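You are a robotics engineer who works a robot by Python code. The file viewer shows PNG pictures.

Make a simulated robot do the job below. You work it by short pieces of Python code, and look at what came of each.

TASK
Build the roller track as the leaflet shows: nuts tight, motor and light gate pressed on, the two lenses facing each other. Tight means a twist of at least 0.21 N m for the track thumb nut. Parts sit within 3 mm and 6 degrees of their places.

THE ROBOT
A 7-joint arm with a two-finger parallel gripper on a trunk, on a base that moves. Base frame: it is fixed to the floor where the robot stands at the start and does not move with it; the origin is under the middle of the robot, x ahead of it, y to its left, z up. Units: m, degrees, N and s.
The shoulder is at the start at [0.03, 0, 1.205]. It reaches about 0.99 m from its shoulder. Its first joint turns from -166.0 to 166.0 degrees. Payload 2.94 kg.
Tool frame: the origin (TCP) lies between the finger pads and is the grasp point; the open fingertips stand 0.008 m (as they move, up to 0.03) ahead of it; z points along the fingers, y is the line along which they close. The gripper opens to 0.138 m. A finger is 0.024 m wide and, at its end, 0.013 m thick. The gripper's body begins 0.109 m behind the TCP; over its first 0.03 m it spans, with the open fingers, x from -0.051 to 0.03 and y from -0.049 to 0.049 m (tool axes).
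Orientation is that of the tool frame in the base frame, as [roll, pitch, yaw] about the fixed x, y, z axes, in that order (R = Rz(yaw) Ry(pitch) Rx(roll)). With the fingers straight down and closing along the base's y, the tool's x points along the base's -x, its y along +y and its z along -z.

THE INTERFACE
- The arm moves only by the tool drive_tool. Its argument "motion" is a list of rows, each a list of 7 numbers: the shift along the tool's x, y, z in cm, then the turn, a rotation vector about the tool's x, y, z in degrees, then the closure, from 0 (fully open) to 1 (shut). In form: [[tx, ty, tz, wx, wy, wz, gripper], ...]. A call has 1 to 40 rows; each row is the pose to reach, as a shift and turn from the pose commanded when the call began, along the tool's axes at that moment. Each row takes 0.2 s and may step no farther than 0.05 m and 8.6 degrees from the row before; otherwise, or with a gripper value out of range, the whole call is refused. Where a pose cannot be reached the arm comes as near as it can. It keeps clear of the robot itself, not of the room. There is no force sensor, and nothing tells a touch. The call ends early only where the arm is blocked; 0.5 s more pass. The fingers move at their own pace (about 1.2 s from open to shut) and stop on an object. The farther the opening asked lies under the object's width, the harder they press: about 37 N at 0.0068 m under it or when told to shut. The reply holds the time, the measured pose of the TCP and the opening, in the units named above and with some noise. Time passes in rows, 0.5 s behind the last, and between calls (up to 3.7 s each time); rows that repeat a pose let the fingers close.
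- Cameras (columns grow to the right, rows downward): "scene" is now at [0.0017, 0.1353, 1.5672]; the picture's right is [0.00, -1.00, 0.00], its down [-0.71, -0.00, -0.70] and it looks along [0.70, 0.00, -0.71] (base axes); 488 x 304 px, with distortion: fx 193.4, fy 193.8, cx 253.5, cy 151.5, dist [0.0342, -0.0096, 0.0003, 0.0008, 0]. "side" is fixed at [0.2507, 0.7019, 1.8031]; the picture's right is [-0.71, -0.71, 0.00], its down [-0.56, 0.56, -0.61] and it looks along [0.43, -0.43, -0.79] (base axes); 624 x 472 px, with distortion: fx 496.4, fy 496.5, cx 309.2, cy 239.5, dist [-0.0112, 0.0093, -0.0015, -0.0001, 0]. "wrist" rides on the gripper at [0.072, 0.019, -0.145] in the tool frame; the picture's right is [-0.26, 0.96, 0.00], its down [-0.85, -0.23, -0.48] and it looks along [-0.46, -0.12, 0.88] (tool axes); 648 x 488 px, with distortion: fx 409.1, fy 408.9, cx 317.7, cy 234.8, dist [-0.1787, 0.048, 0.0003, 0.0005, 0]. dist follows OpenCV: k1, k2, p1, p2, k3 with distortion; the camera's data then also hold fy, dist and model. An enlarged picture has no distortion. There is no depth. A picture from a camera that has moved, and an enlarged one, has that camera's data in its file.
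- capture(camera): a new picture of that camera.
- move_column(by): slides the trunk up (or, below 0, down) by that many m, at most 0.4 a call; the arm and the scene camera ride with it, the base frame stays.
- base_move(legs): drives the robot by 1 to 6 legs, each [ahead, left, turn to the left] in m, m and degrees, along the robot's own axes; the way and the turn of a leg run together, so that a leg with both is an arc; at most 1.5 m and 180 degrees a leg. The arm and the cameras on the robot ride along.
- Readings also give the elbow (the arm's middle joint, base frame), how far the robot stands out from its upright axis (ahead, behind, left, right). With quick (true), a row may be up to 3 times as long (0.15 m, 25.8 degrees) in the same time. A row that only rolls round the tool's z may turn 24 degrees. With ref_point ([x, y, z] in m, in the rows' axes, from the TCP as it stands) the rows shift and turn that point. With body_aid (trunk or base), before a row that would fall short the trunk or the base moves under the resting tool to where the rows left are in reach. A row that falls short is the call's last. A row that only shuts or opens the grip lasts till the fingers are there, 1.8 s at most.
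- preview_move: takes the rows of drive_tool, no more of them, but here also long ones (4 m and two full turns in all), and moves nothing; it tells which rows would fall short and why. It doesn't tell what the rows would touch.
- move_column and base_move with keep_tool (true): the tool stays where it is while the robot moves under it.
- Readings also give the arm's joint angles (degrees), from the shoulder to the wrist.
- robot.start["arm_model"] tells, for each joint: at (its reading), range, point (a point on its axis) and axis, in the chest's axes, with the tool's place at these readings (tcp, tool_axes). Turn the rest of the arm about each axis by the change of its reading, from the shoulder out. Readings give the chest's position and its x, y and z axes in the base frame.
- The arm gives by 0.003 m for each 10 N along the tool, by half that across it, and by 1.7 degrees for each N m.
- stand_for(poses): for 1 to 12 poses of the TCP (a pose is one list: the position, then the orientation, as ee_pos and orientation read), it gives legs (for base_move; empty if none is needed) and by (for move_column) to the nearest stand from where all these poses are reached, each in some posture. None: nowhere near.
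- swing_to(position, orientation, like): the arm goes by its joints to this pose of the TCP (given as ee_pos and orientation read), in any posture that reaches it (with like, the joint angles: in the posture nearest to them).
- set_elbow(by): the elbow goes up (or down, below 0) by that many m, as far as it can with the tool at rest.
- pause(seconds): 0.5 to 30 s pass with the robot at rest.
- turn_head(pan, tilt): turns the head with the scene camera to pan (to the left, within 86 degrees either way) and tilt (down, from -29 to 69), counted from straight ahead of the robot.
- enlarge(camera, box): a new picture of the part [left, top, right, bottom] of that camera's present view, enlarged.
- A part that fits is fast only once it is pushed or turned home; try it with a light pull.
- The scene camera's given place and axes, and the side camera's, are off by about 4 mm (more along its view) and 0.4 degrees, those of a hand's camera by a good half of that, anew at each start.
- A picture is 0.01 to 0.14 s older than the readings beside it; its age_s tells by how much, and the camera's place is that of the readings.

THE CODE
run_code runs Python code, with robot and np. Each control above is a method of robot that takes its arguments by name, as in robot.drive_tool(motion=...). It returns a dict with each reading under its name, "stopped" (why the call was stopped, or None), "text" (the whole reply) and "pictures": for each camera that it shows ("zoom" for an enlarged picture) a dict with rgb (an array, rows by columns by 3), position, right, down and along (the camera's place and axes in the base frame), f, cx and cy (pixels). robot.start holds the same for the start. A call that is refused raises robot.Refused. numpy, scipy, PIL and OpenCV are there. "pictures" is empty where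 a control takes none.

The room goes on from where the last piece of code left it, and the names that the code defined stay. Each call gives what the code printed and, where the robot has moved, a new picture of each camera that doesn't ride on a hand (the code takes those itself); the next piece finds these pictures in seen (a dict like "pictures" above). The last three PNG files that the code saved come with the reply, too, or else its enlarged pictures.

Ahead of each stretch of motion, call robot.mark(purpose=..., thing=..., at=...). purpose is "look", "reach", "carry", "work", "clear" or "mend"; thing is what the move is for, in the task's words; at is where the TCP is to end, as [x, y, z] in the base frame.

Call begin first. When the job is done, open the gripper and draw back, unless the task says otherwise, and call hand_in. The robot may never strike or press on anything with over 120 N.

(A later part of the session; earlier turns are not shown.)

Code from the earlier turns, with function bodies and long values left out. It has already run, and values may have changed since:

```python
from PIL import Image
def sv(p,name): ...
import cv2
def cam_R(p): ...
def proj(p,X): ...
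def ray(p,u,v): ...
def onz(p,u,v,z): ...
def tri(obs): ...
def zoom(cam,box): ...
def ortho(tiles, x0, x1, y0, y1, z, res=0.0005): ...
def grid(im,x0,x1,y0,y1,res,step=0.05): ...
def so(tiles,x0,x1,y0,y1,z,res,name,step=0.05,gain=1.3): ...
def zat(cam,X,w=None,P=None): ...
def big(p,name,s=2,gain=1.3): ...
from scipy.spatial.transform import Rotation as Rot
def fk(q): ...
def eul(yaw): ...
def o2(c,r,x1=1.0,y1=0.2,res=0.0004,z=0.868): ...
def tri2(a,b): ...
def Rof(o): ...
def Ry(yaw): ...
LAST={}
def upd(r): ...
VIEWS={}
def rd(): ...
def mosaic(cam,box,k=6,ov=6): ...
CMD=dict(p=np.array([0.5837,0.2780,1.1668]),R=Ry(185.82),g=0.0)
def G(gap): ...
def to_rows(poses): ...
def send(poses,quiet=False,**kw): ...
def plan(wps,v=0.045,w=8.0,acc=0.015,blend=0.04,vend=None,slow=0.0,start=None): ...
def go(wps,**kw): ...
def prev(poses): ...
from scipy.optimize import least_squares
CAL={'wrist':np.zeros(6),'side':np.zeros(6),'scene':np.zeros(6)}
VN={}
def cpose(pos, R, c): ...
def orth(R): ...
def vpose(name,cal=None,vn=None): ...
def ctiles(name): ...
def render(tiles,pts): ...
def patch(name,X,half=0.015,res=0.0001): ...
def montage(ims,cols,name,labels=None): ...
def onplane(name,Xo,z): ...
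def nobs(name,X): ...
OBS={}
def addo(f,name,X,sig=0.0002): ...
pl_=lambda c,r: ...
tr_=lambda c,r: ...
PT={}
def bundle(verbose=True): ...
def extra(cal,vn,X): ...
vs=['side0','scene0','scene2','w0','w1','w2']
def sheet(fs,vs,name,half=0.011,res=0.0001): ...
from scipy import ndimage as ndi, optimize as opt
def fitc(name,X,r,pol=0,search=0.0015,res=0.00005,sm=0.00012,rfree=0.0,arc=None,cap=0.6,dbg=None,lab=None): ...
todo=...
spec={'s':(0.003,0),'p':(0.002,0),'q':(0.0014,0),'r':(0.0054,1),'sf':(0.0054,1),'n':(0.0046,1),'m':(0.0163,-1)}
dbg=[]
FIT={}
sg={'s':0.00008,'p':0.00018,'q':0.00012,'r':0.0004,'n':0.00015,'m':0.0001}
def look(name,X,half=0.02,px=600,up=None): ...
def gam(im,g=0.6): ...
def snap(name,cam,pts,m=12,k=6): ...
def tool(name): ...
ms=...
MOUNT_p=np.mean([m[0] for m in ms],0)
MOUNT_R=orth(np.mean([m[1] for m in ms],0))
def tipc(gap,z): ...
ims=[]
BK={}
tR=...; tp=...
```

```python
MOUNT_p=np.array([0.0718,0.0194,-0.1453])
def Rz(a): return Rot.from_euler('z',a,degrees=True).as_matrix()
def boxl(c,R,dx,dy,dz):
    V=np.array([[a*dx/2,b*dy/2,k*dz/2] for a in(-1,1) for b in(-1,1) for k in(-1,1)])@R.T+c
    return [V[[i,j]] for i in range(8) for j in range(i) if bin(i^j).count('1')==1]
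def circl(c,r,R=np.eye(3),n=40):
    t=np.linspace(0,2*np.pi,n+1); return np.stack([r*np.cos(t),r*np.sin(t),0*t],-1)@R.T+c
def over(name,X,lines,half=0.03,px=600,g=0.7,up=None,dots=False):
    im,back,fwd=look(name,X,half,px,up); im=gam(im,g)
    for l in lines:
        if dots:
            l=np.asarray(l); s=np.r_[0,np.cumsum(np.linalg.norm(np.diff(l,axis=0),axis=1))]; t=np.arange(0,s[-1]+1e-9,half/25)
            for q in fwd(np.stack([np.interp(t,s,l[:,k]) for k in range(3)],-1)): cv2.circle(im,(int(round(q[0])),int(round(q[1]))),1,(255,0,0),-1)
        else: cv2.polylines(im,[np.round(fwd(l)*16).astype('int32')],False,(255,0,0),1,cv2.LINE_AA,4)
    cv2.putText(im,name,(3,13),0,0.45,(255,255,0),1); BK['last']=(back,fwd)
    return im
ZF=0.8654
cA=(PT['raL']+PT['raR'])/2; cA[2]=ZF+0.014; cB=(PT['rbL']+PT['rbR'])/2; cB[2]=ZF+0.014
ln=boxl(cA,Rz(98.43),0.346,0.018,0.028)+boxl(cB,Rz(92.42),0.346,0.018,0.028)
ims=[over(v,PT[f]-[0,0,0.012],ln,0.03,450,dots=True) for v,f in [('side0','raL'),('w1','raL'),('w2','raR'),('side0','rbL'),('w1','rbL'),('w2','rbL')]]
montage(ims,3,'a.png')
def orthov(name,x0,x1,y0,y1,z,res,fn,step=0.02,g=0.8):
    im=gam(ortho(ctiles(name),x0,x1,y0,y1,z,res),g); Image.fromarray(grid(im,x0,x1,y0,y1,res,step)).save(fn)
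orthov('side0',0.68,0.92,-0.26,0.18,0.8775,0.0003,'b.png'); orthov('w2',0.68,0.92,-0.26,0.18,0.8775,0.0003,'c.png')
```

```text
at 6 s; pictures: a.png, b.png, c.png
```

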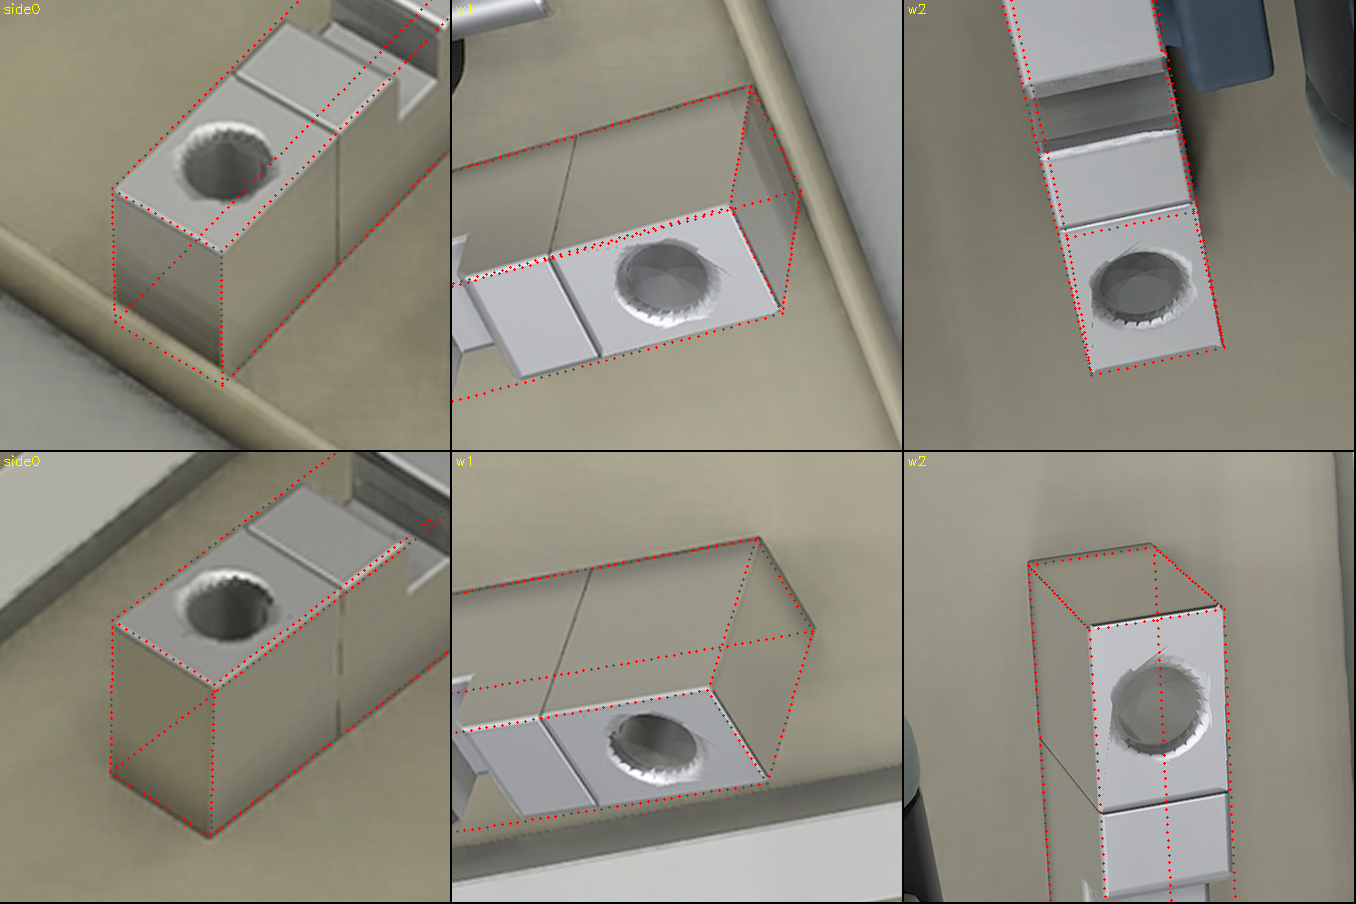

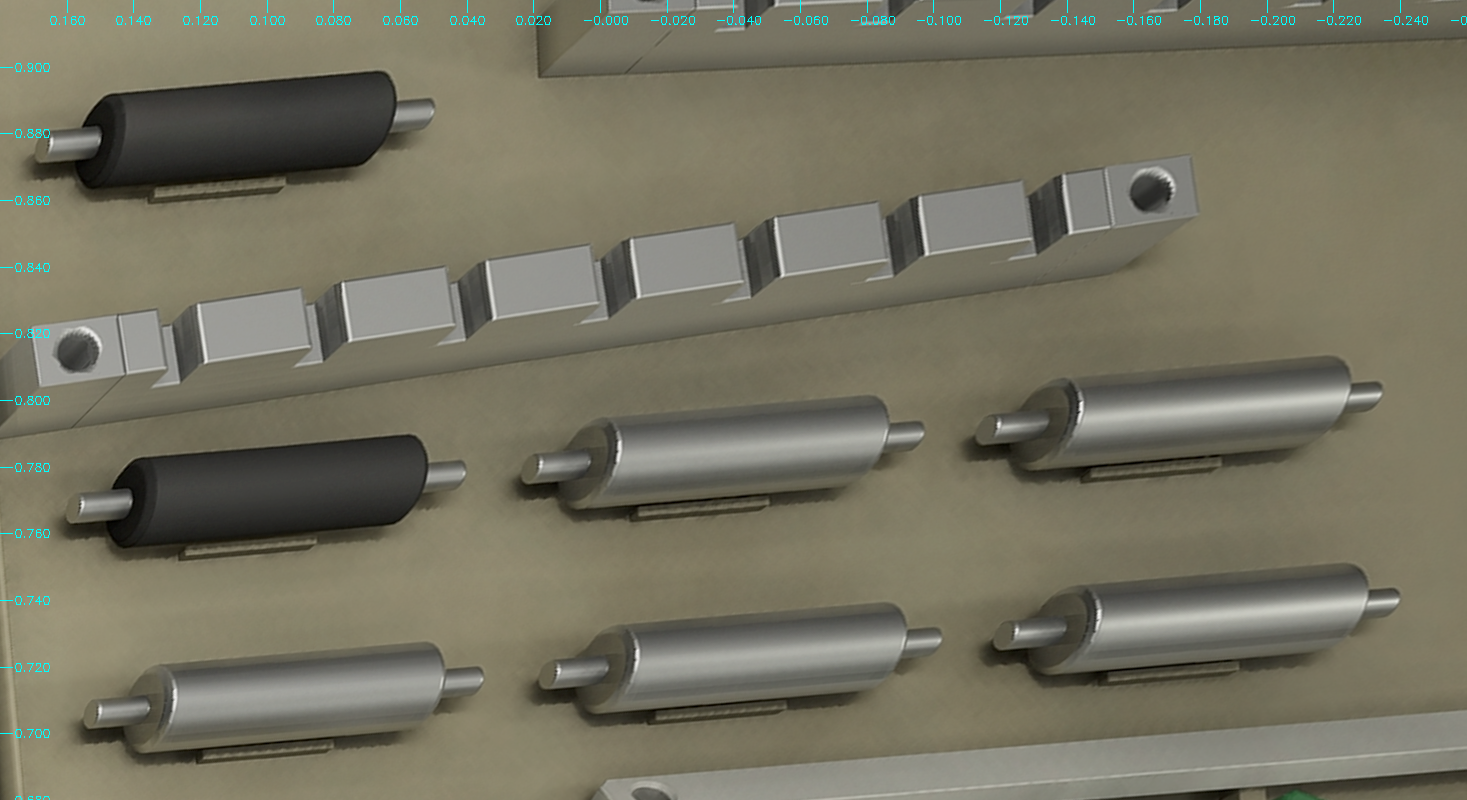

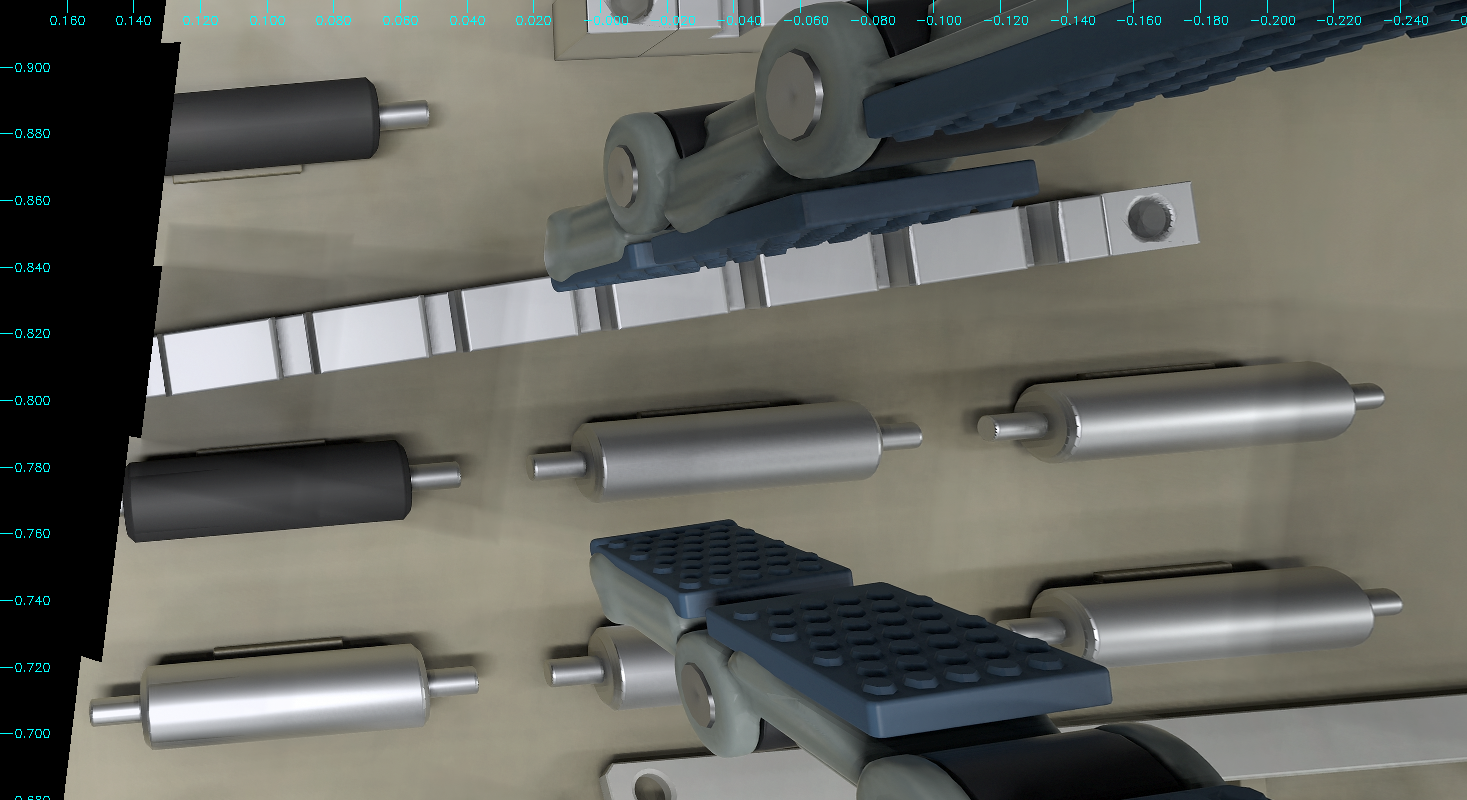

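```python
CL=[]
def camtool(P=None):
    P=P or robot.capture(camera='wrist')['pictures']['wrist']
    Rt=orth(cam_R(P)).T@MOUNT_R; p=np.asarray(P['position'])-Rt@MOUNT_p
    dp=(p-CMD['p'])*1e3; dr=Rot.from_matrix(Rt@CMD['R'].T).as_rotvec(degrees=True); CL.append((LAST['clock'],dp,dr))
    print('  by camera: err mm',np.round(dp,1),'deg',np.round(dr,2)); return p,Rt
def grip(g,n=1): return send([(CMD['p'].copy(),CMD['R'].copy(),g)]*n)
camtool()
gA=np.array([cA[0],cA[1],0.901])
robot.mark(purpose='reach',thing='rail',at=gA.tolist())
go([dict(p=gA+[0,0,0.06],R=Ry(98.43),g=G(0.034)),dict(p=gA)],vend=0.012,slow=0.02); camtool()
snap('w3','wrist',[gA+[0,0,-0.02],PT['raR'],gA+[0.02,0.03,-0.02],gA+[-0.03,0.03,-0.02]],k=3); big(VIEWS['w3']['full'],'a.png',2,1)
```

```text
by camera: err mm [1.3 0.  1.3] deg [ 0.23 -0.01  0.07]
t 7.7 pos [0.8294 0.0064 0.901 ] err mm [ 0.2 -0.9  0. ] deg [-0.21  0.07 -0.03] gap 0.0342 q [ -3.1  52.6 -15.8  84.8  17.6  45.1  68.1] stopped None
  by camera: err mm [ 1.3 -0.5 -0.2] deg [-0.28  0.1   0.01]
at 8 s; pictures: scene, side, a.png
```

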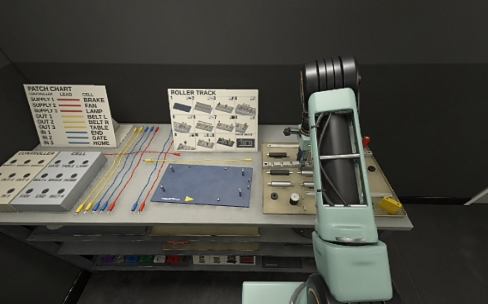

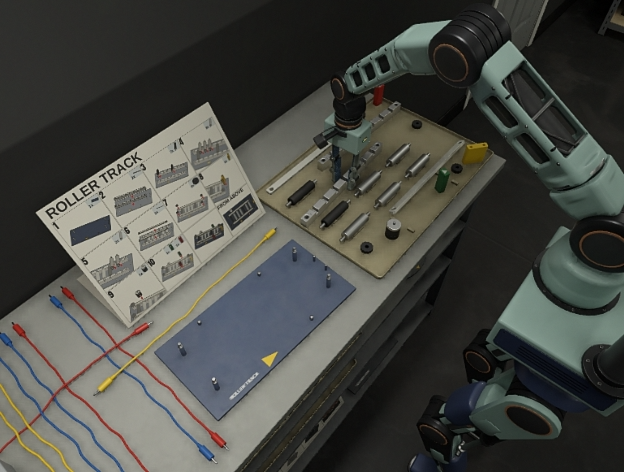

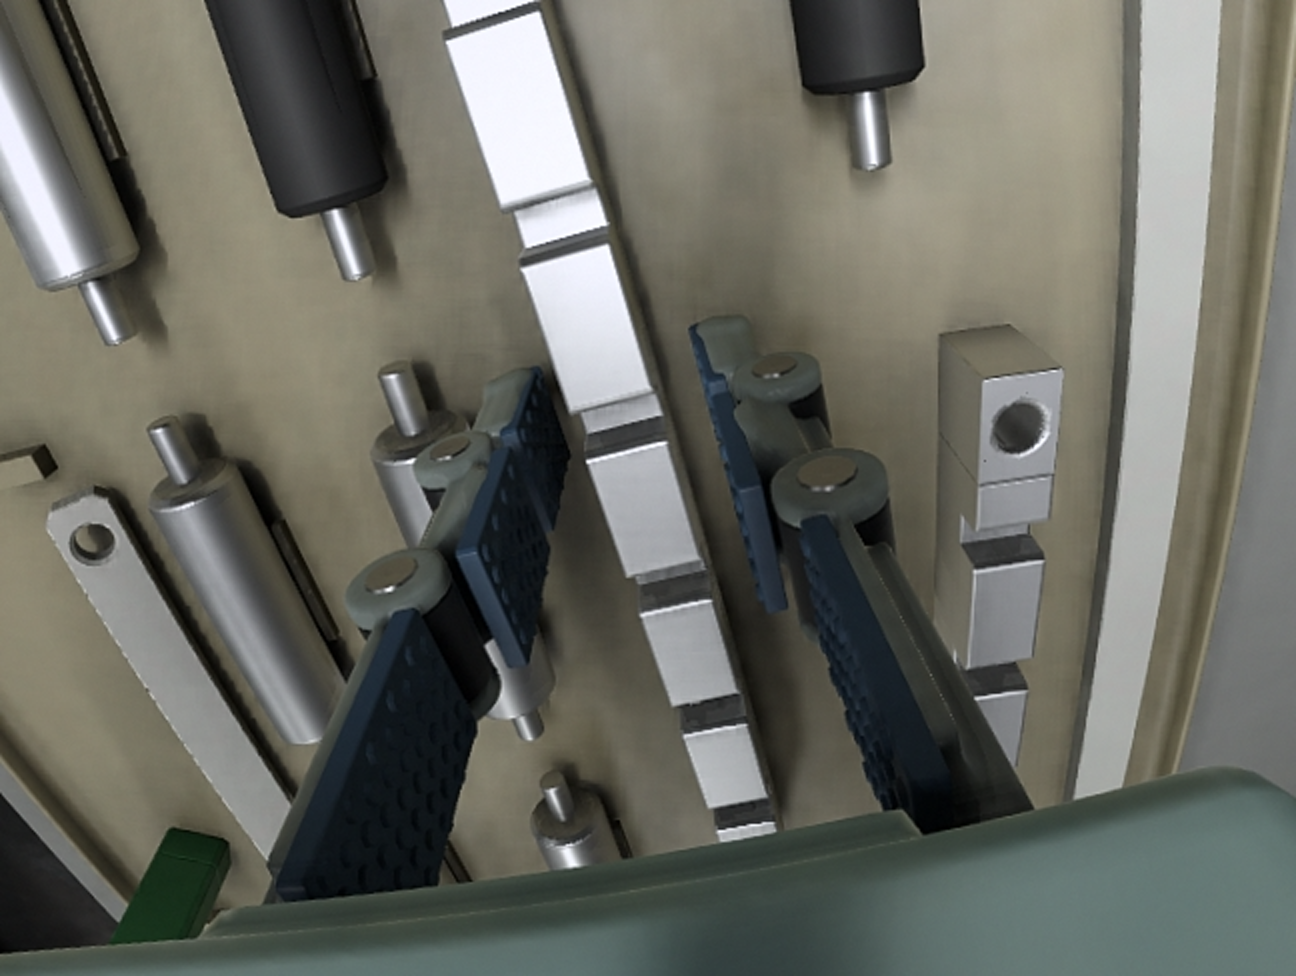

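```python
VIEWS['w3']['tiles']=mosaic('wrist',[10,0,560,430],k=4)
ims=[over('w3',X,ln,0.03,450,dots=True) for X in (PT['rbL']-[0,0,0.012],gA+[0,0,-0.01],gA+[-0.008,0.06,-0.01])]
montage(ims,3,'a.png')
grip(1.0); camtool()
snap('w4','wrist',[gA+[0,0,-0.02],gA+[0.02,-0.08,-0.02],gA+[0.02,0.07,-0.02],gA+[-0.03,0.07,-0.02]],k=3); big(VIEWS['w4']['full'],'b.png',2,1)
```

```text
t 8.5 pos [0.8294 0.0063 0.9009] err mm [ 0.2 -1.  -0.1] deg [-0.13  0.18 -0.03] gap 0.0182 q [ -3.   52.7 -15.8  84.8  17.6  45.1  68.1] stopped None
  by camera: err mm [ 1.3 -0.5 -0.4] deg [-0.27  0.15 -0.01]
at 9 s; pictures: scene, side, a.png, b.png
```

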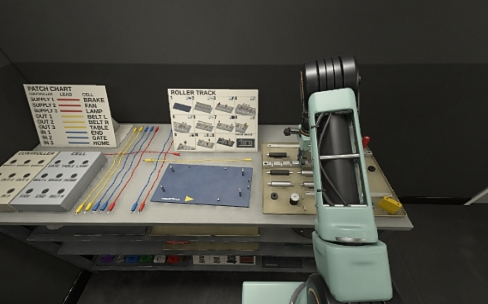

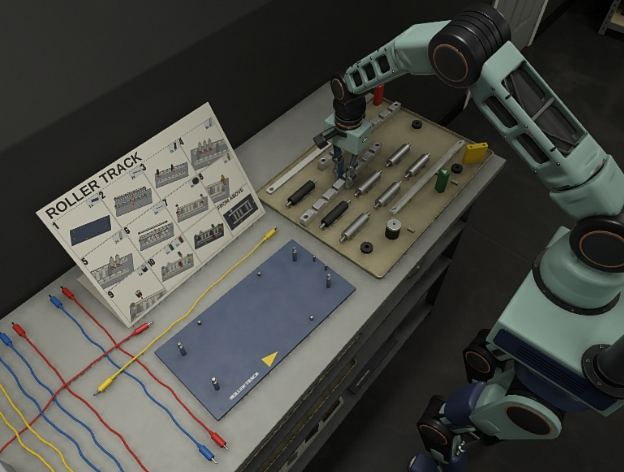

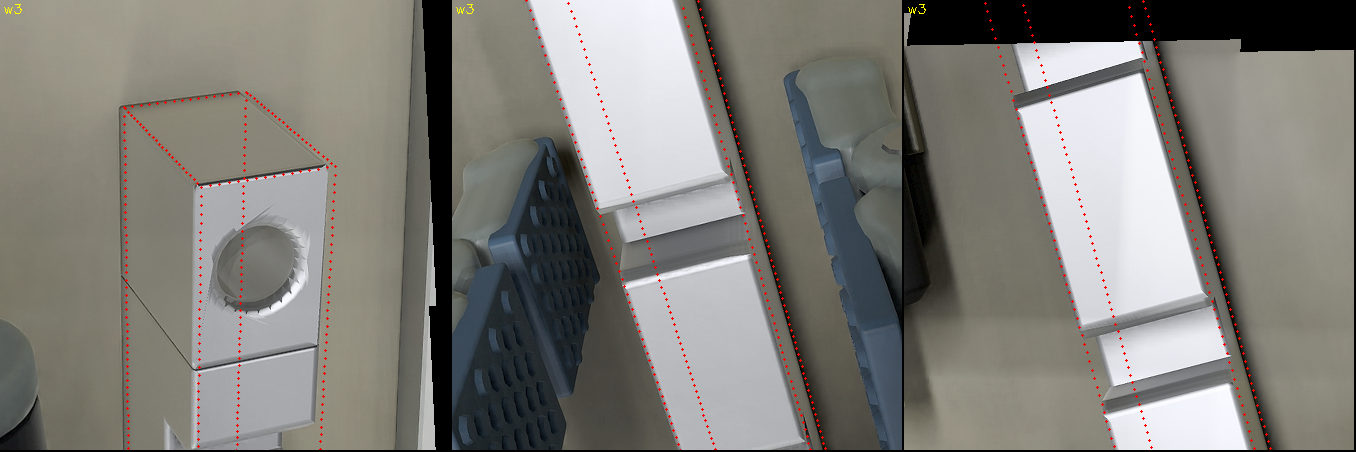

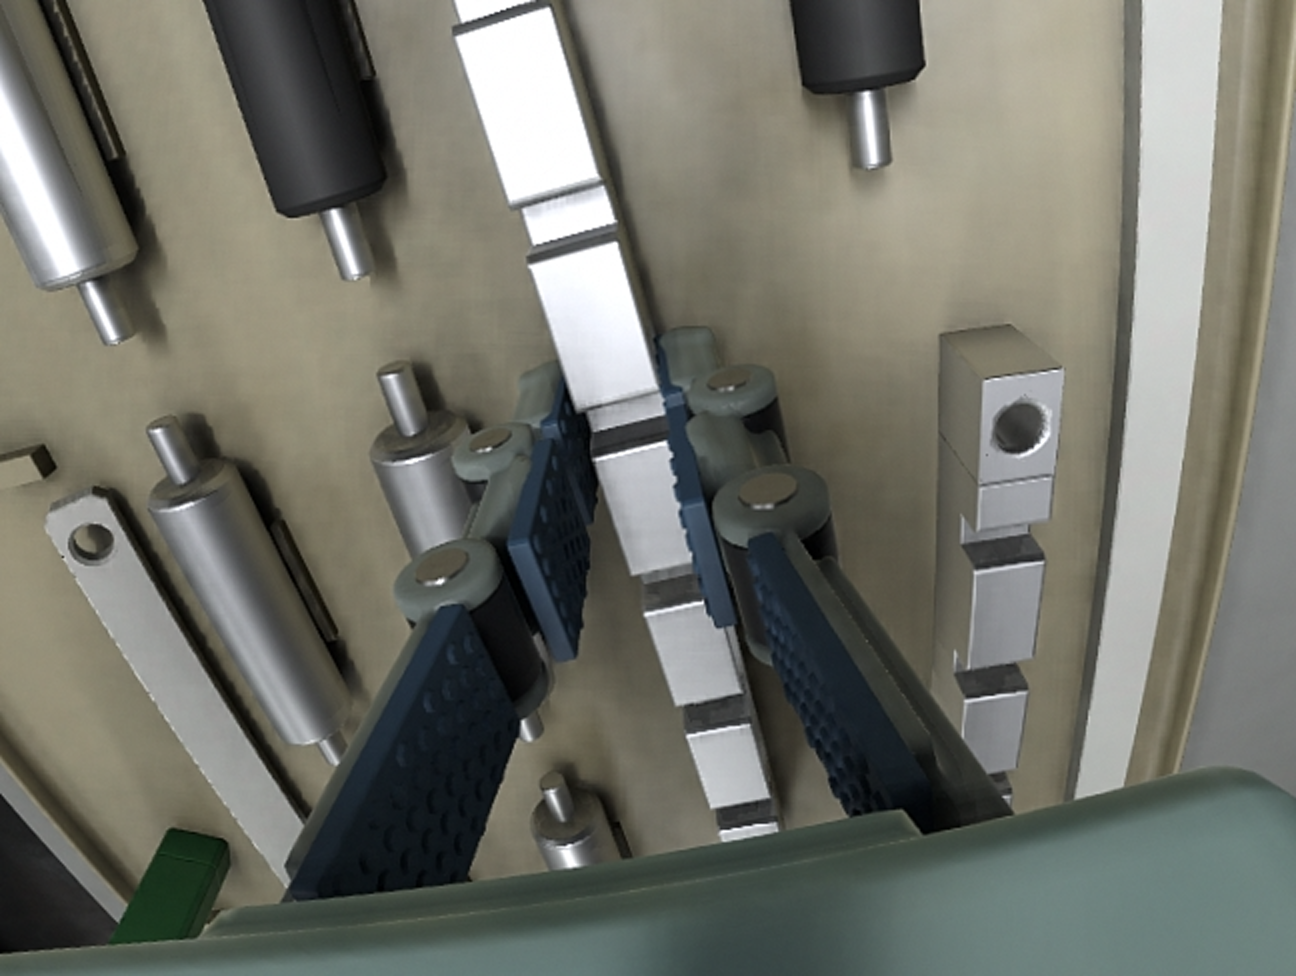

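```python
PY=91.79
cF=(PT['sFL']+PT['sFR'])/2; cN=(PT['sNL']+PT['sNR'])/2
tg=np.array([cF[0]-0.0012,cF[1],0.961])
robot.mark(purpose='carry',thing='rail',at=tg.tolist())
pl=plan([dict(p=gA+[0,0,0.085],b=0.05),dict(p=tg+[0,0,0.025],R=Ry(PY),b=0.03),dict(p=tg)],v=0.04,acc=0.01)
print(len(pl)); send(pl); tp,tR=camtool()
snap('w5','wrist',[tg+[0,0,-0.02],PT['sFR'],tg+[0.03,0.08,-0.02],tg+[-0.03,0.08,-0.02],PT['pG'],PT['pR'],PT['sNR'],PT['t3']],k=4); big(VIEWS['w5']['full'],'a.png',2,1)
snap('side5','side',[PT['sFL']+[0,0,.03],PT['sFL']-[0,0,.04],PT['sFR']+[0,0,.03],PT['sFR']-[0,0,.04]])
snap('scene5','scene',[PT['sFL']+[0,0,.03],PT['sFL']-[0,0,.04],PT['sFR']+[0,0,.03],PT['sFR']-[0,0,.04]]);
```

```text
17
t 12.5 pos [0.74   0.4211 0.962 ] err mm [ 0.5 -2.2  1. ] deg [ 0.4  -0.09  0.31] gap 0.0182 q [-43.7  54.2 -17.5  69.7  17.   58.2 117.8] stopped None
  by camera: err mm [ 0.1 -1.1  1.2] deg [ 0.36 -0.    0.42]
at 13 s; pictures: scene, side, a.png
```

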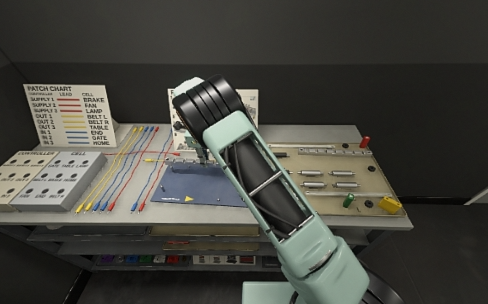

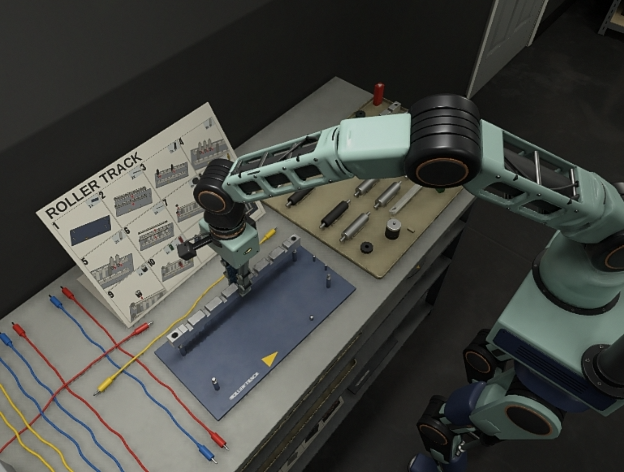

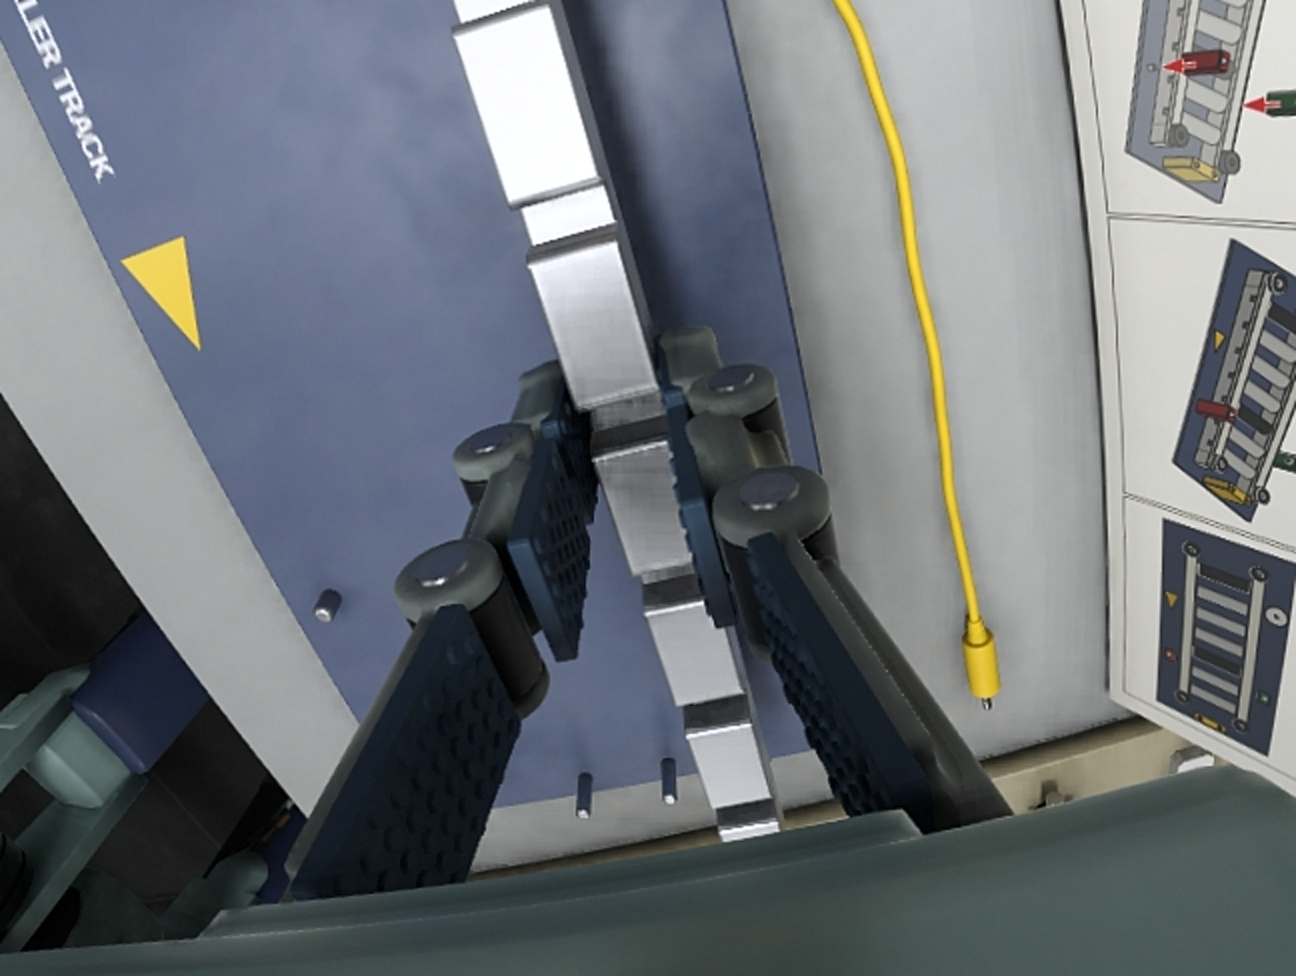

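```python
def box_edges(c,dims,cam,step=0.002,spans=None):
    """edge samples of a box (object frame) that face the camera at cam (object frame)"""
    c=np.array(c,float); h=np.array(dims)/2; P=[];T=[]
    for ax in range(3):
        o=[k for k in range(3) if k!=ax]
        for s0 in(-1,1):
            for s1 in(-1,1):
                vis=(s0*(cam[o[0]]-c[o[0]])>h[o[0]]) or (s1*(cam[o[1]]-c[o[1]])>h[o[1]])
                if not vis: continue
                for t in np.arange(-h[ax]+0.0012,h[ax]-0.001,step if h[ax]<0.03 else 2*step):
                    p=c.copy(); p[ax]+=t; p[o[0]]+=s0*h[o[0]]; p[o[1]]+=s1*h[o[1]]; P.append(p); T.append(np.eye(3)[ax])
    return np.array(P),np.array(T)
def measure(name,P,T,w,res=0.00006,sm=0.00015):
    pos=vpose(name)[0]; N=np.cross(T,P-pos); N/=np.linalg.norm(N,axis=1,keepdims=True)
    t=np.arange(-w-4*sm,w+4*sm,res); tl=ctiles(name)
    raw=np.mean([render(tl,P[:,None]+N[:,None]*t[None,:,None]+T[:,None]*a).astype(float) for a in(-0.0004,0,0.0004)],0)
    g=np.linalg.norm(ndi.gaussian_filter1d(np.sqrt(raw+5),sm/res,axis=1,order=1),axis=2)*sm/res
    ok=raw.sum(2).min(1)>3; g=g*(np.abs(t)<=w)*np.exp(-0.5*(t/(1.2*w))**2)
    i=g.argmax(1); st=g.max(1); return N,t[i],ok&(st>0.06)&(np.abs(t[i])<w*0.95),st
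def fitpose(model,c,R,views,ws=(0.003,0.0015,0.0008,0.0005),prior=(.003,.003,.003,.02,.02,.02),verbose=True):
    c0,R0=np.array(c,float),R.copy(); x=np.zeros(6); prior=np.array(prior)
    pose=lambda x:(c0+R0@x[:3],R0@Rot.from_rotvec(x[3:]).as_matrix())
    for w in ws:
        c,R=pose(x); D=[]
        for v in views:
            P,T=model(R.T@(vpose(v)[0]-c)); Pw=P@R.T+c; sc_='scene' in v
            N,t,ok,st=measure(v,Pw,T@R.T,max(w,0.001 if sc_ else 0),sm=0.0003 if sc_ else 0.00015); D.append((P[ok],N[ok],(Pw+N*t[:,None])[ok],np.full(ok.sum(),0.0006 if sc_ else 0.00025),v))
        Po,N,Q,sg=[np.concatenate([d[k] for d in D]) for k in range(4)]
        def f(z):
            c,R=pose(z*prior); e=((Po@R.T+c-Q)*N).sum(1)/(sg*max(1,w/0.0012)); return np.r_[np.sign(e)*np.sqrt(np.log1p(e*e)),z]
        x=least_squares(f,x/prior).x*prior
    c,R=pose(x)
    if verbose: print('fit shift mm',np.round(x[:3]*1e3,2),'deg',np.round(np.degrees(x[3:]),2),[(d[4],len(d[0]),round(float(np.median(np.abs(((d[0]@R.T+c-d[2])*d[1]).sum(1))))*1e3,2) if len(d[0]) else None) for d in D])
    return c,R
SLOT=0.043*np.arange(-3,4)
def rail_model(cam):
    P,T=box_edges([0,0,0],[0.346,0.0178,0.0278],cam,0.0015)
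    k=~((P[:,2]>0.013)&(np.abs(P[:,:1]-SLOT).min(1)<0.007)); return P[k],T[k]
c,R=fitpose(rail_model,tp+tR@[0,0,0.0213],tR@np.diag([1,-1,-1]),['w5','side5','scene5'])
print(c,Rot.from_matrix(R).as_euler('xyz',degrees=True),'in tool',tR.T@(c-tp))
for s,k in((1,'sFL'),(-1,'sFR')): print(k,(c+R@[s*0.16,0,-0.014]-PT[k])*1e3)
ln=boxl(c,R,0.346,0.018,0.028)+[circl(c+R@[s*.16,0,0.014],0.0068,R) for s in(-1,1)]+[circl(PT[k],0.003) for k in('sFL','sFR')]
montage([over(v,X,ln,0.035,450,dots=True) for v,X in [('side5',PT['sFL']+[0,0,.01]),('side5',PT['sFR']+[0,0,.01]),('scene5',PT['sFL']+[0,0,.01]),('w5',c),('w5',c+R@[0.05,0,0]),('w5',c+R@[-0.1,0,0])]],3,'a.png')
```

```text
fit shift mm [ 1.91 -0.29  0.66] deg [-0.18 -0.21 -0.29] [('w5', 165, 0.28), ('side5', 349, 0.14), ('scene5', 277, 0.44)]
[0.7399 0.4242 0.9416] [-0.1925 -0.5754 91.9175] in tool [0.0019 0.0003 0.0206]
sFL [-1.1822  0.9059 12.0947]
sFR [-0.4174  1.1784  8.8964]
at 13 s; pictures: a.png
```

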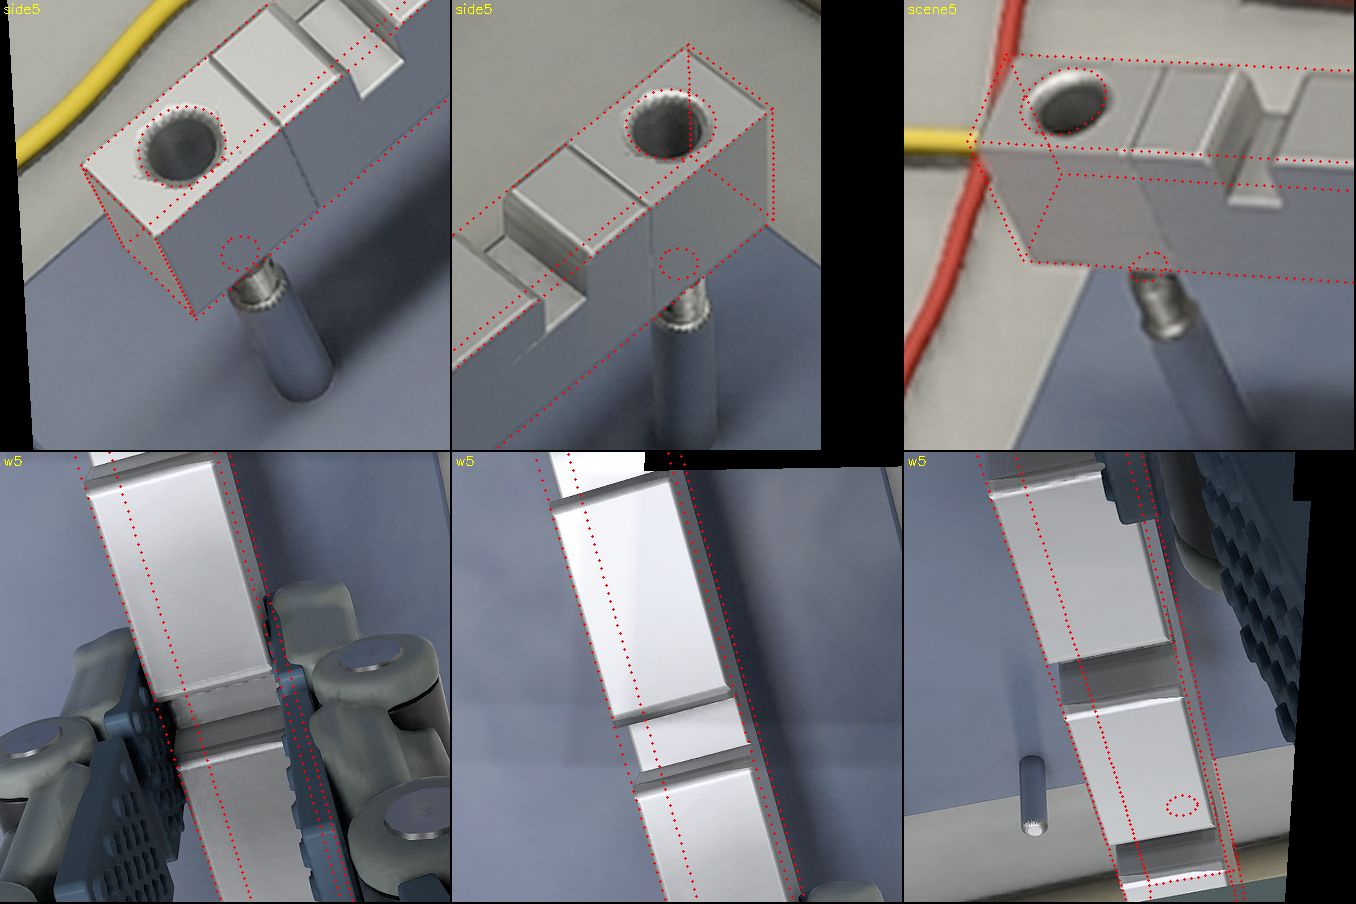

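```python
def fittri(name):
    C=(PT['t1']+PT['t2']+PT['t3'])/3; V=[PT[k].copy() for k in('t1','t2','t3')]
    for w in(0.002,0.0006):
        Ls=[]
        for i in range(3):
            a,b=V[i],V[(i+1)%3]; s=np.linspace(.12,.88,25)[:,None]; P=a+(b-a)*s; T=np.tile((b-a)/np.linalg.norm(b-a),(25,1))
            N,t,ok,_=measure(name,P,T,w,sm=0.0003 if 'scene' in name else 0.00015)
            if ok.sum()<12: return None
            Q=np.array([onplane(name,q,C[2]) for q in (P+N*t[:,None])[ok]])[:,:2]
            vx,vy,x0,y0=cv2.fitLine((Q*1e3).astype('float32'),cv2.DIST_HUBER,0,.01,.01).ravel().astype(float); Ls.append((np.array([-vy,vx]),(-vy*x0+vx*y0)*1e-3))
        V=[np.r_[np.linalg.solve(np.array([Ls[i-1][0],Ls[i][0]]),[Ls[i-1][1],Ls[i][1]]),C[2]] for i in range(3)]
    return V
for v in['side0','scene0','scene2','w1','w5']:
    V=fittri(v)
    if V is None: print(v,'none'); continue
    print(v,[np.round((V[i]-PT['t%d'%(i+1)])[:2]*1e3,2) for i in range(3)])
    for i in range(3): addo('t%d'%(i+1),v,V[i],0.0003 if 'scene' in v else 0.00012)
dbg=[]
for f,v,r0,pol,s in [('pR','w5',0.00185,0,0.00015),('q1','w5',0.0015,0,.00015),('q2','w5',0.0015,0,.00015),('rbL','w3',0.0055,1,.0004),('pR','side0',0.00185,0,.0002),('pM','side0',0.00185,0,.0002)]:
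    X,_=fitc(v,PT[f],r0,pol,search=0.002 if v[0]=='w' else 0.0006,dbg=dbg,lab=f); print(f,v,(X-PT[f])*1e3); addo(f,v,X,s)
montage(dbg,6,'a.png'); bundle(1)
```

```text
side0 [array([0.01, 0.27]), array([0.23, 0.28]), array([-0.01,  0.06])]
scene0 [array([0.22, 0.36]), array([0.16, 0.38]), array([-0.07, -0.26])]
scene2 [array([0.32, 0.42]), array([0.27, 0.42]), array([ 0.21, -0.05])]
w1 [array([0.05, 0.3 ]), array([0.35, 0.21]), array([0.02, 0.2 ])]
w5 none
pR w5 [-0.1893  0.9095  0.    ]
q1 w5 [-1.6845 -1.8671  0.    ]
q2 w5 [-1.4205 -1.936   0.    ]
rbL w3 [-0.4752 -1.2298  0.    ]
pR side0 [ 0.2492 -0.2276  0.    ]
pM side0 [ 0.6497 -0.1543  0.    ]
wrist [1.3  0.79 1.36] [-0.028  0.124  0.246] sd [0.43 1.04 1.8 ]
side [-2.03 -2.18 -2.87] [-0.006 -0.148 -0.11 ] sd [1.03 1.45 1.88]
scene [-3.56 -0.3  -0.35] [ 0.019 -0.064  0.223] sd [0.98 1.65 1.59]
rms 0.9124329962601999 [(('pR', 'w5'), np.float64(5.7)), (('pR', 'w1'), np.float64(1.9)), (('q1', 'w1'), np.float64(1.7)), (('q2', 'w5'), np.float64(1.6)), (('pR', 'side0'), np.float64(1.5))]
scene0 [-0.04 -0.04  0.02] [-0.003 -0.007  0.011]
scene2 [ 0.02  0.04 -0.02] [ 0.003  0.007 -0.01 ]
w0 [-0.19  0.3  -0.06] [-0.051 -0.014  0.035]
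w1 [ 0.2  -0.14 -0.19] [ 0.037  0.024 -0.021]
w2 [-0.2   0.23  0.02] [-0.028 -0.015  0.028]
w3 [ 0.08 -0.28 -0.05] [ 0.011  0.004 -0.005]
w5 [ 0.12 -0.1   0.31] [ 0.031  0.003 -0.032]
at 13 s; pictures: a.png
```

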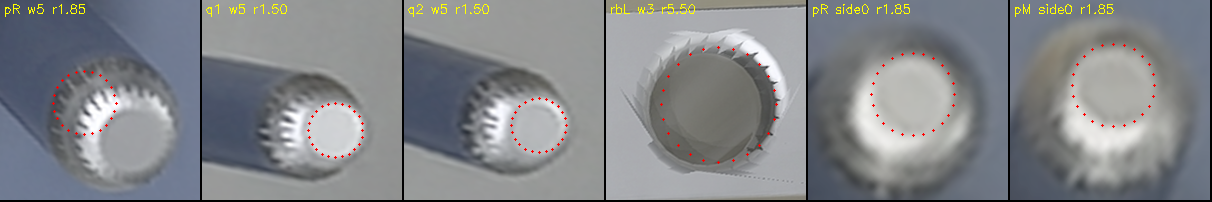

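```python
VIEWS['w5']['tiles']+=mosaic('wrist',[0,0,130,190],k=4)
VS=[0.0008]*3+[0.0015]*3
import inspect
def bundle(verbose=True,only=None):
    cnt={}
    for f,_ in OBS: cnt[f]=cnt.get(f,0)+1
    fs=sorted(f for f in cnt if cnt[f]>=2); keys=[k for k in OBS if k[0] in fs]
    vs=sorted({v for _,v in keys if VIEWS[v]['cam']!='side'}); cams=['wrist','side','scene']; allv=sorted({k[1] for k in keys})
    fi=np.array([fs.index(k[0]) for k in keys]); vi=np.array([allv.index(k[1]) for k in keys]); O=np.array([OBS[k][0] for k in keys]); Sg=np.array([OBS[k][1] for k in keys])
    sc=np.r_[[.0025]*3+[.0045]*3,np.tile([.004,.004,.006]+[.007]*3,2),np.tile(VS,len(vs))]; nc=len(sc)
    def un(x):
        c=x[:nc]*sc
        return {n:c[6*i:6*i+6] for i,n in enumerate(cams)},{n:c[18+6*i:24+6*i] for i,n in enumerate(vs)},x[nc:].reshape(-1,3)*1e-3
    def res(x):
        cal,vn,X=un(x); ps=[vpose(v,cal,vn) for v in allv]; Pp=np.array([p[0] for p in ps])[vi]; Rr=np.array([p[1] for p in ps])[vi]
        c=np.einsum('nij,nj->ni',Rr,X[fi]-Pp); e=(c[:,:2]/c[:,2:]-O)/Sg[:,None]
        n=np.linalg.norm(e,axis=1,keepdims=True)+1e-9; e=e*np.sqrt(np.where(n<2,n*n,4*n-4))/n
        return np.r_[e.ravel(),x[:nc],extra(cal,vn,dict(zip(fs,X)))]
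    x0=np.r_[np.concatenate([CAL[c] for c in cams]+[VN.get(v,np.zeros(6)) for v in vs])/sc,np.concatenate([PT[f] for f in fs])*1e3]
    s=least_squares(res,x0); cal,vn,X=un(s.x); CAL.update(cal); VN.update(vn); PT.update(dict(zip(fs,X)))
    sd=np.sqrt(np.diag(np.linalg.inv(s.jac.T@s.jac)))
    if verbose:
        for i,c in enumerate(cams): print(c,np.round(CAL[c][:3]*1e3,2),np.round(np.degrees(CAL[c][3:]),3),'sd',np.round((sd[:nc]*sc)[6*i:6*i+3]*1e3,2))
        e=np.linalg.norm(s.fun[:2*len(keys)].reshape(-1,2),axis=1); print('rms',np.sqrt((e**2).mean()),[(keys[i],float(round(e[i],1))) for i in np.argsort(-e)[:5]])
        for v in vs:
            if VIEWS[v]['cam']=='wrist':
                p,R=tool(v); print(v,'tool-reading mm',np.round((p-VIEWS[v]['p'])*1e3,2),np.round(Rot.from_matrix(R@VIEWS[v]['R'].T).as_rotvec(degrees=True),2),'| vn',np.round(VN[v][:3]*1e3,2),np.round(np.degrees(VN[v][3:]),3))
            else: print(v,np.round(VN[v][:3]*1e3,2),np.round(np.degrees(VN[v][3:]),3))
        if verbose>1:
            for i,f in enumerate(fs): print(f,PT[f],np.round(sd[nc+3*i:nc+3*i+3],2))
def extra(cal,vn,X):
    e=[]
    for grp in [('sFL','sFR','sNL','sNR'),('pG','pM','pR'),('q1','q2'),('t1','t2','t3'),('n1','n2','n3','n4'),('raL','raR','rbL','rbR'),('sfL','sfR'),('y1','y2')]:
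        g=[X[k][2] for k in grp if k in X]
        e+=[(a-np.mean(g))/0.0001 for a in g]
    for a,b,d in [('sFL','sFR',.32),('sNL','sNR',.32),('sfL','sfR',.32),('sFL','sNL',.104),('sFR','sNR',.104)]: e.append((np.linalg.norm(X[a]-X[b])-d)/0.0001)
    return e
dbg=[]
X,_=fitc('w5',PT['pR']+[-.001,-.001,0],0.00185,0,search=0.0008,dbg=dbg); addo('pR','w5',X,0.00015)
V=fittri('w5'); print([np.round((V[i]-PT['t%d'%(i+1)])[:2]*1e3,2) for i in range(3)])
for i in range(3): addo('t%d'%(i+1),'w5',V[i],0.00012)
X,_=fitc('w3',PT['rbL']+[-.001,0.0005,0],0.0054,1,search=0.0007,dbg=dbg); addo('rbL','w3',X,0.0005)
montage(dbg,6,'a.png'); bundle(2)
```

```text
[array([-1.34, -0.8 ]), array([-1.26, -0.8 ]), array([-1.29, -0.79])]
wrist [0.79 0.27 1.19] [-0.027  0.175  0.179] sd [0.7  1.12 1.84]
side [-0.87 -1.81 -2.87] [-0.021 -0.198 -0.21 ] sd [1.44 1.48 1.73]
scene [-2.56 -0.11 -0.51] [ 0.004 -0.151  0.145] sd [1.34 1.73 1.65]
rms 0.5388607418218627 [(('q2', 'w1'), 1.6), (('q2', 'w5'), 1.2), (('t3', 'scene0'), 1.2), (('cNR', 'w0'), 1.1), (('pR', 'w1'), 1.0)]
scene0 [ 0.07 -0.22  0.06] [-0.01  -0.005  0.014]
scene2 [-0.17  0.22 -0.07] [ 0.01  -0.002 -0.008]
w0 tool-reading mm [0.4  0.95 0.14] [-0.02 -0.02  0.08] | vn [-0.49  0.18 -0.02] [-0.064  0.013  0.015]
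w1 tool-reading mm [0.45 0.52 0.83] [-0.01 -0.01  0.01] | vn [ 0.53 -0.05 -0.27] [ 0.073  0.028 -0.06 ]
w2 tool-reading mm [0.71 0.8  0.41] [ 0.   -0.03 -0.04] | vn [-0.33  0.18  0.24] [-0.034 -0.009  0.001]
w3 tool-reading mm [ 1.41  0.39 -0.11] [-0.07  0.03  0.04] | vn [ 0.21  0.05 -0.1 ] [-0.002  0.009  0.001]
w5 tool-reading mm [-0.17  1.22 -0.19] [-0.02  0.07  0.04] | vn [ 0.16 -0.34  0.28] [ 0.023 -0.021  0.062]
cFR [0.7929 0.2257 0.8708] [1.06 0.77 2.3 ]
cNR [0.5944 0.2192 0.8712] [0.82 0.7  2.27]
mot [0.6375 0.0427 0.9046] [0.59 0.62 2.08]
n1 [0.6499 0.1215 0.8786] [0.6  0.63 2.08]
n2 [ 0.6552 -0.247   0.8786] [0.84 0.72 2.09]
n3 [ 0.8409 -0.3144  0.8786] [0.95 0.85 2.09]
n4 [ 0.9845 -0.2313  0.8786] [0.87 1.02 2.09]
pG [0.7704 0.3497 0.8824] [0.78 0.69 2.08]
pM [0.7657 0.5197 0.8824] [1.   0.71 2.08]
pR [0.6085 0.3442 0.8824] [0.74 0.62 2.07]
q1 [0.7112 0.2337 0.8916] [0.65 0.65 2.08]
q2 [0.6752 0.2325 0.8915] [0.64 0.63 2.08]
raL [0.8046 0.1665 0.8923] [0.75 0.75 2.14]
raR [ 0.8523 -0.1501  0.8923] [0.79 0.88 2.13]
rbL [ 0.9141 -0.002   0.8923] [0.72 0.88 2.14]
rbR [ 0.9285 -0.3222  0.8923] [1.08 1.13 2.14]
sFL [0.7335 0.5836 0.9174] [1.04 0.67 2.08]
sFR [0.7443 0.2637 0.9174] [0.66 0.67 2.07]
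sNL [0.6295 0.58   0.9174] [1.03 0.62 2.07]
sNR [0.6404 0.2602 0.9174] [0.66 0.62 2.07]
sfL [0.9471 0.1535 0.8723] [0.69 0.87 2.14]
sfR [ 0.9731 -0.1655  0.8723] [0.76 0.91 2.13]
t1 [0.6149 0.4794 0.8715] [0.9  0.63 2.07]
t2 [0.5909 0.4786 0.8715] [0.9  0.63 2.07]
t3 [0.6041 0.444  0.8715] [0.86 0.62 2.07]
y1 [ 0.6557 -0.2936  0.9209] [1.1  1.02 2.22]
y2 [ 0.6363 -0.3233  0.921 ] [1.12 1.04 2.22]
at 13 s; pictures: a.png
```

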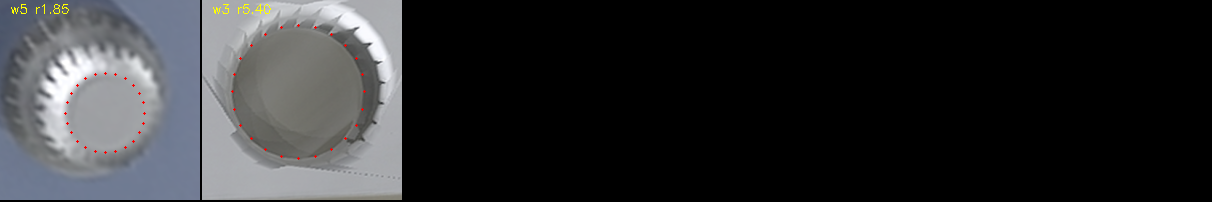

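```python
tp,tR=tool('w5')
c,R=fitpose(rail_model,tp+tR@[0,0,0.0213],tR@np.diag([1,-1,-1]),['w5','side5','scene5'])
print(c,Rot.from_matrix(R).as_euler('xyz',degrees=True),'in tool',tR.T@(c-tp))
for s,k in((1,'sFL'),(-1,'sFR')): print(k,(c+R@[s*0.16,0,-0.014]-PT[k])*1e3)
c2,R2=fitpose(rail_model,c,R,['side5','scene5'])
c2,R2=fitpose(rail_model,c,R,['side5','w5'])
PY=np.degrees(np.arctan2(*((PT['sFL']+PT['sNL']-PT['sFR']-PT['sNR'])[[1,0]]))); print(PY)
cF=(PT['sFL']+PT['sFR'])/2; cN=(PT['sNL']+PT['sNR'])/2; print(cF,cN,CMD['p'])
```

```text
fit shift mm [ 1.74  0.31 -0.91] deg [-0.26 -0.22 -0.07] [('w5', 165, 0.21), ('side5', 352, 0.14), ('scene5', 272, 0.26)]
[0.7395 0.4242 0.9396] [-0.2843 -0.6022 92.0761] in tool [ 0.0017 -0.0003  0.0222]
sFL [0.2467 0.6726 9.8622]
sFR [0.9866 0.7223 6.5181]
fit shift mm [-0.1  -0.21 -0.34] deg [-0.11 -0.23  0.13] [('side5', 351, 0.1), ('scene5', 269, 0.26)]
fit shift mm [ 0.   -0.   -0.08] deg [ 0.09  0.   -0.01] [('side5', 352, 0.11), ('w5', 163, 0.16)]
91.946692409226
[0.7389 0.4237 0.9174] [0.6349 0.4201 0.9174] [0.7395 0.4233 0.961 ]
at 13 s; pictures: none, as the robot has not moved
```

```python
def rotv(*a): return Rot.from_rotvec(a,degrees=True).as_matrix()
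p0=CMD['p']+[-0.0006,-0.0005,0]; R1=rotv(-0.45,0,-0.15)@CMD['R']
robot.mark(purpose='carry',thing='rail',at=[float(p0[0]),float(p0[1]),0.9065])
go([dict(p=p0-[0,0,0.005],R=R1,b=0.002),dict(p=p0-[0,0,0.028])],v=0.006,acc=0.003); p,_=camtool()
if p[2]-CMD['p'][2]<0.002:
    go([dict(p=[p0[0],p0[1],0.9062])],v=0.008,acc=0.004); camtool()
snap('side6','side',[PT['sFL']+[0,0,.01],PT['sFL']-[0,0,.05],PT['sFR']+[0,0,.01],PT['sFR']-[0,0,.05]])
ZP=0.8715
ln=boxl(np.r_[cF[:2],ZP+0.014],Rz(PY),0.346,0.018,0.028)
montage([over('side6',PT[k]-[0,0,.025],ln,0.035,500,dots=True) for k in('sFL','sFR')],2,'a.png')
```

```text
t 14.4 pos [0.7388 0.4224 0.9335] err mm [-0.1 -0.4  0.5] deg [-0.05  0.08  0.26] gap 0.0182 q [-43.8  57.2 -17.4  69.1  17.1  56.4 118.3] stopped None
  by camera: err mm [ 0.8 -0.3 -0.1] deg [-0.02 -0.03  0.35]
t 15.6 pos [0.7375 0.4215 0.9072] err mm [-1.4 -1.3  1. ] deg [0.04 0.19 0.16] gap 0.0182 q [-43.4  59.8 -16.9  68.7  17.7  54.4 118.1] stopped None
  by camera: err mm [ 2.5 -1.7  2.4] deg [-0.03  0.15  0.21]
at 16 s; pictures: scene, side, a.png
```

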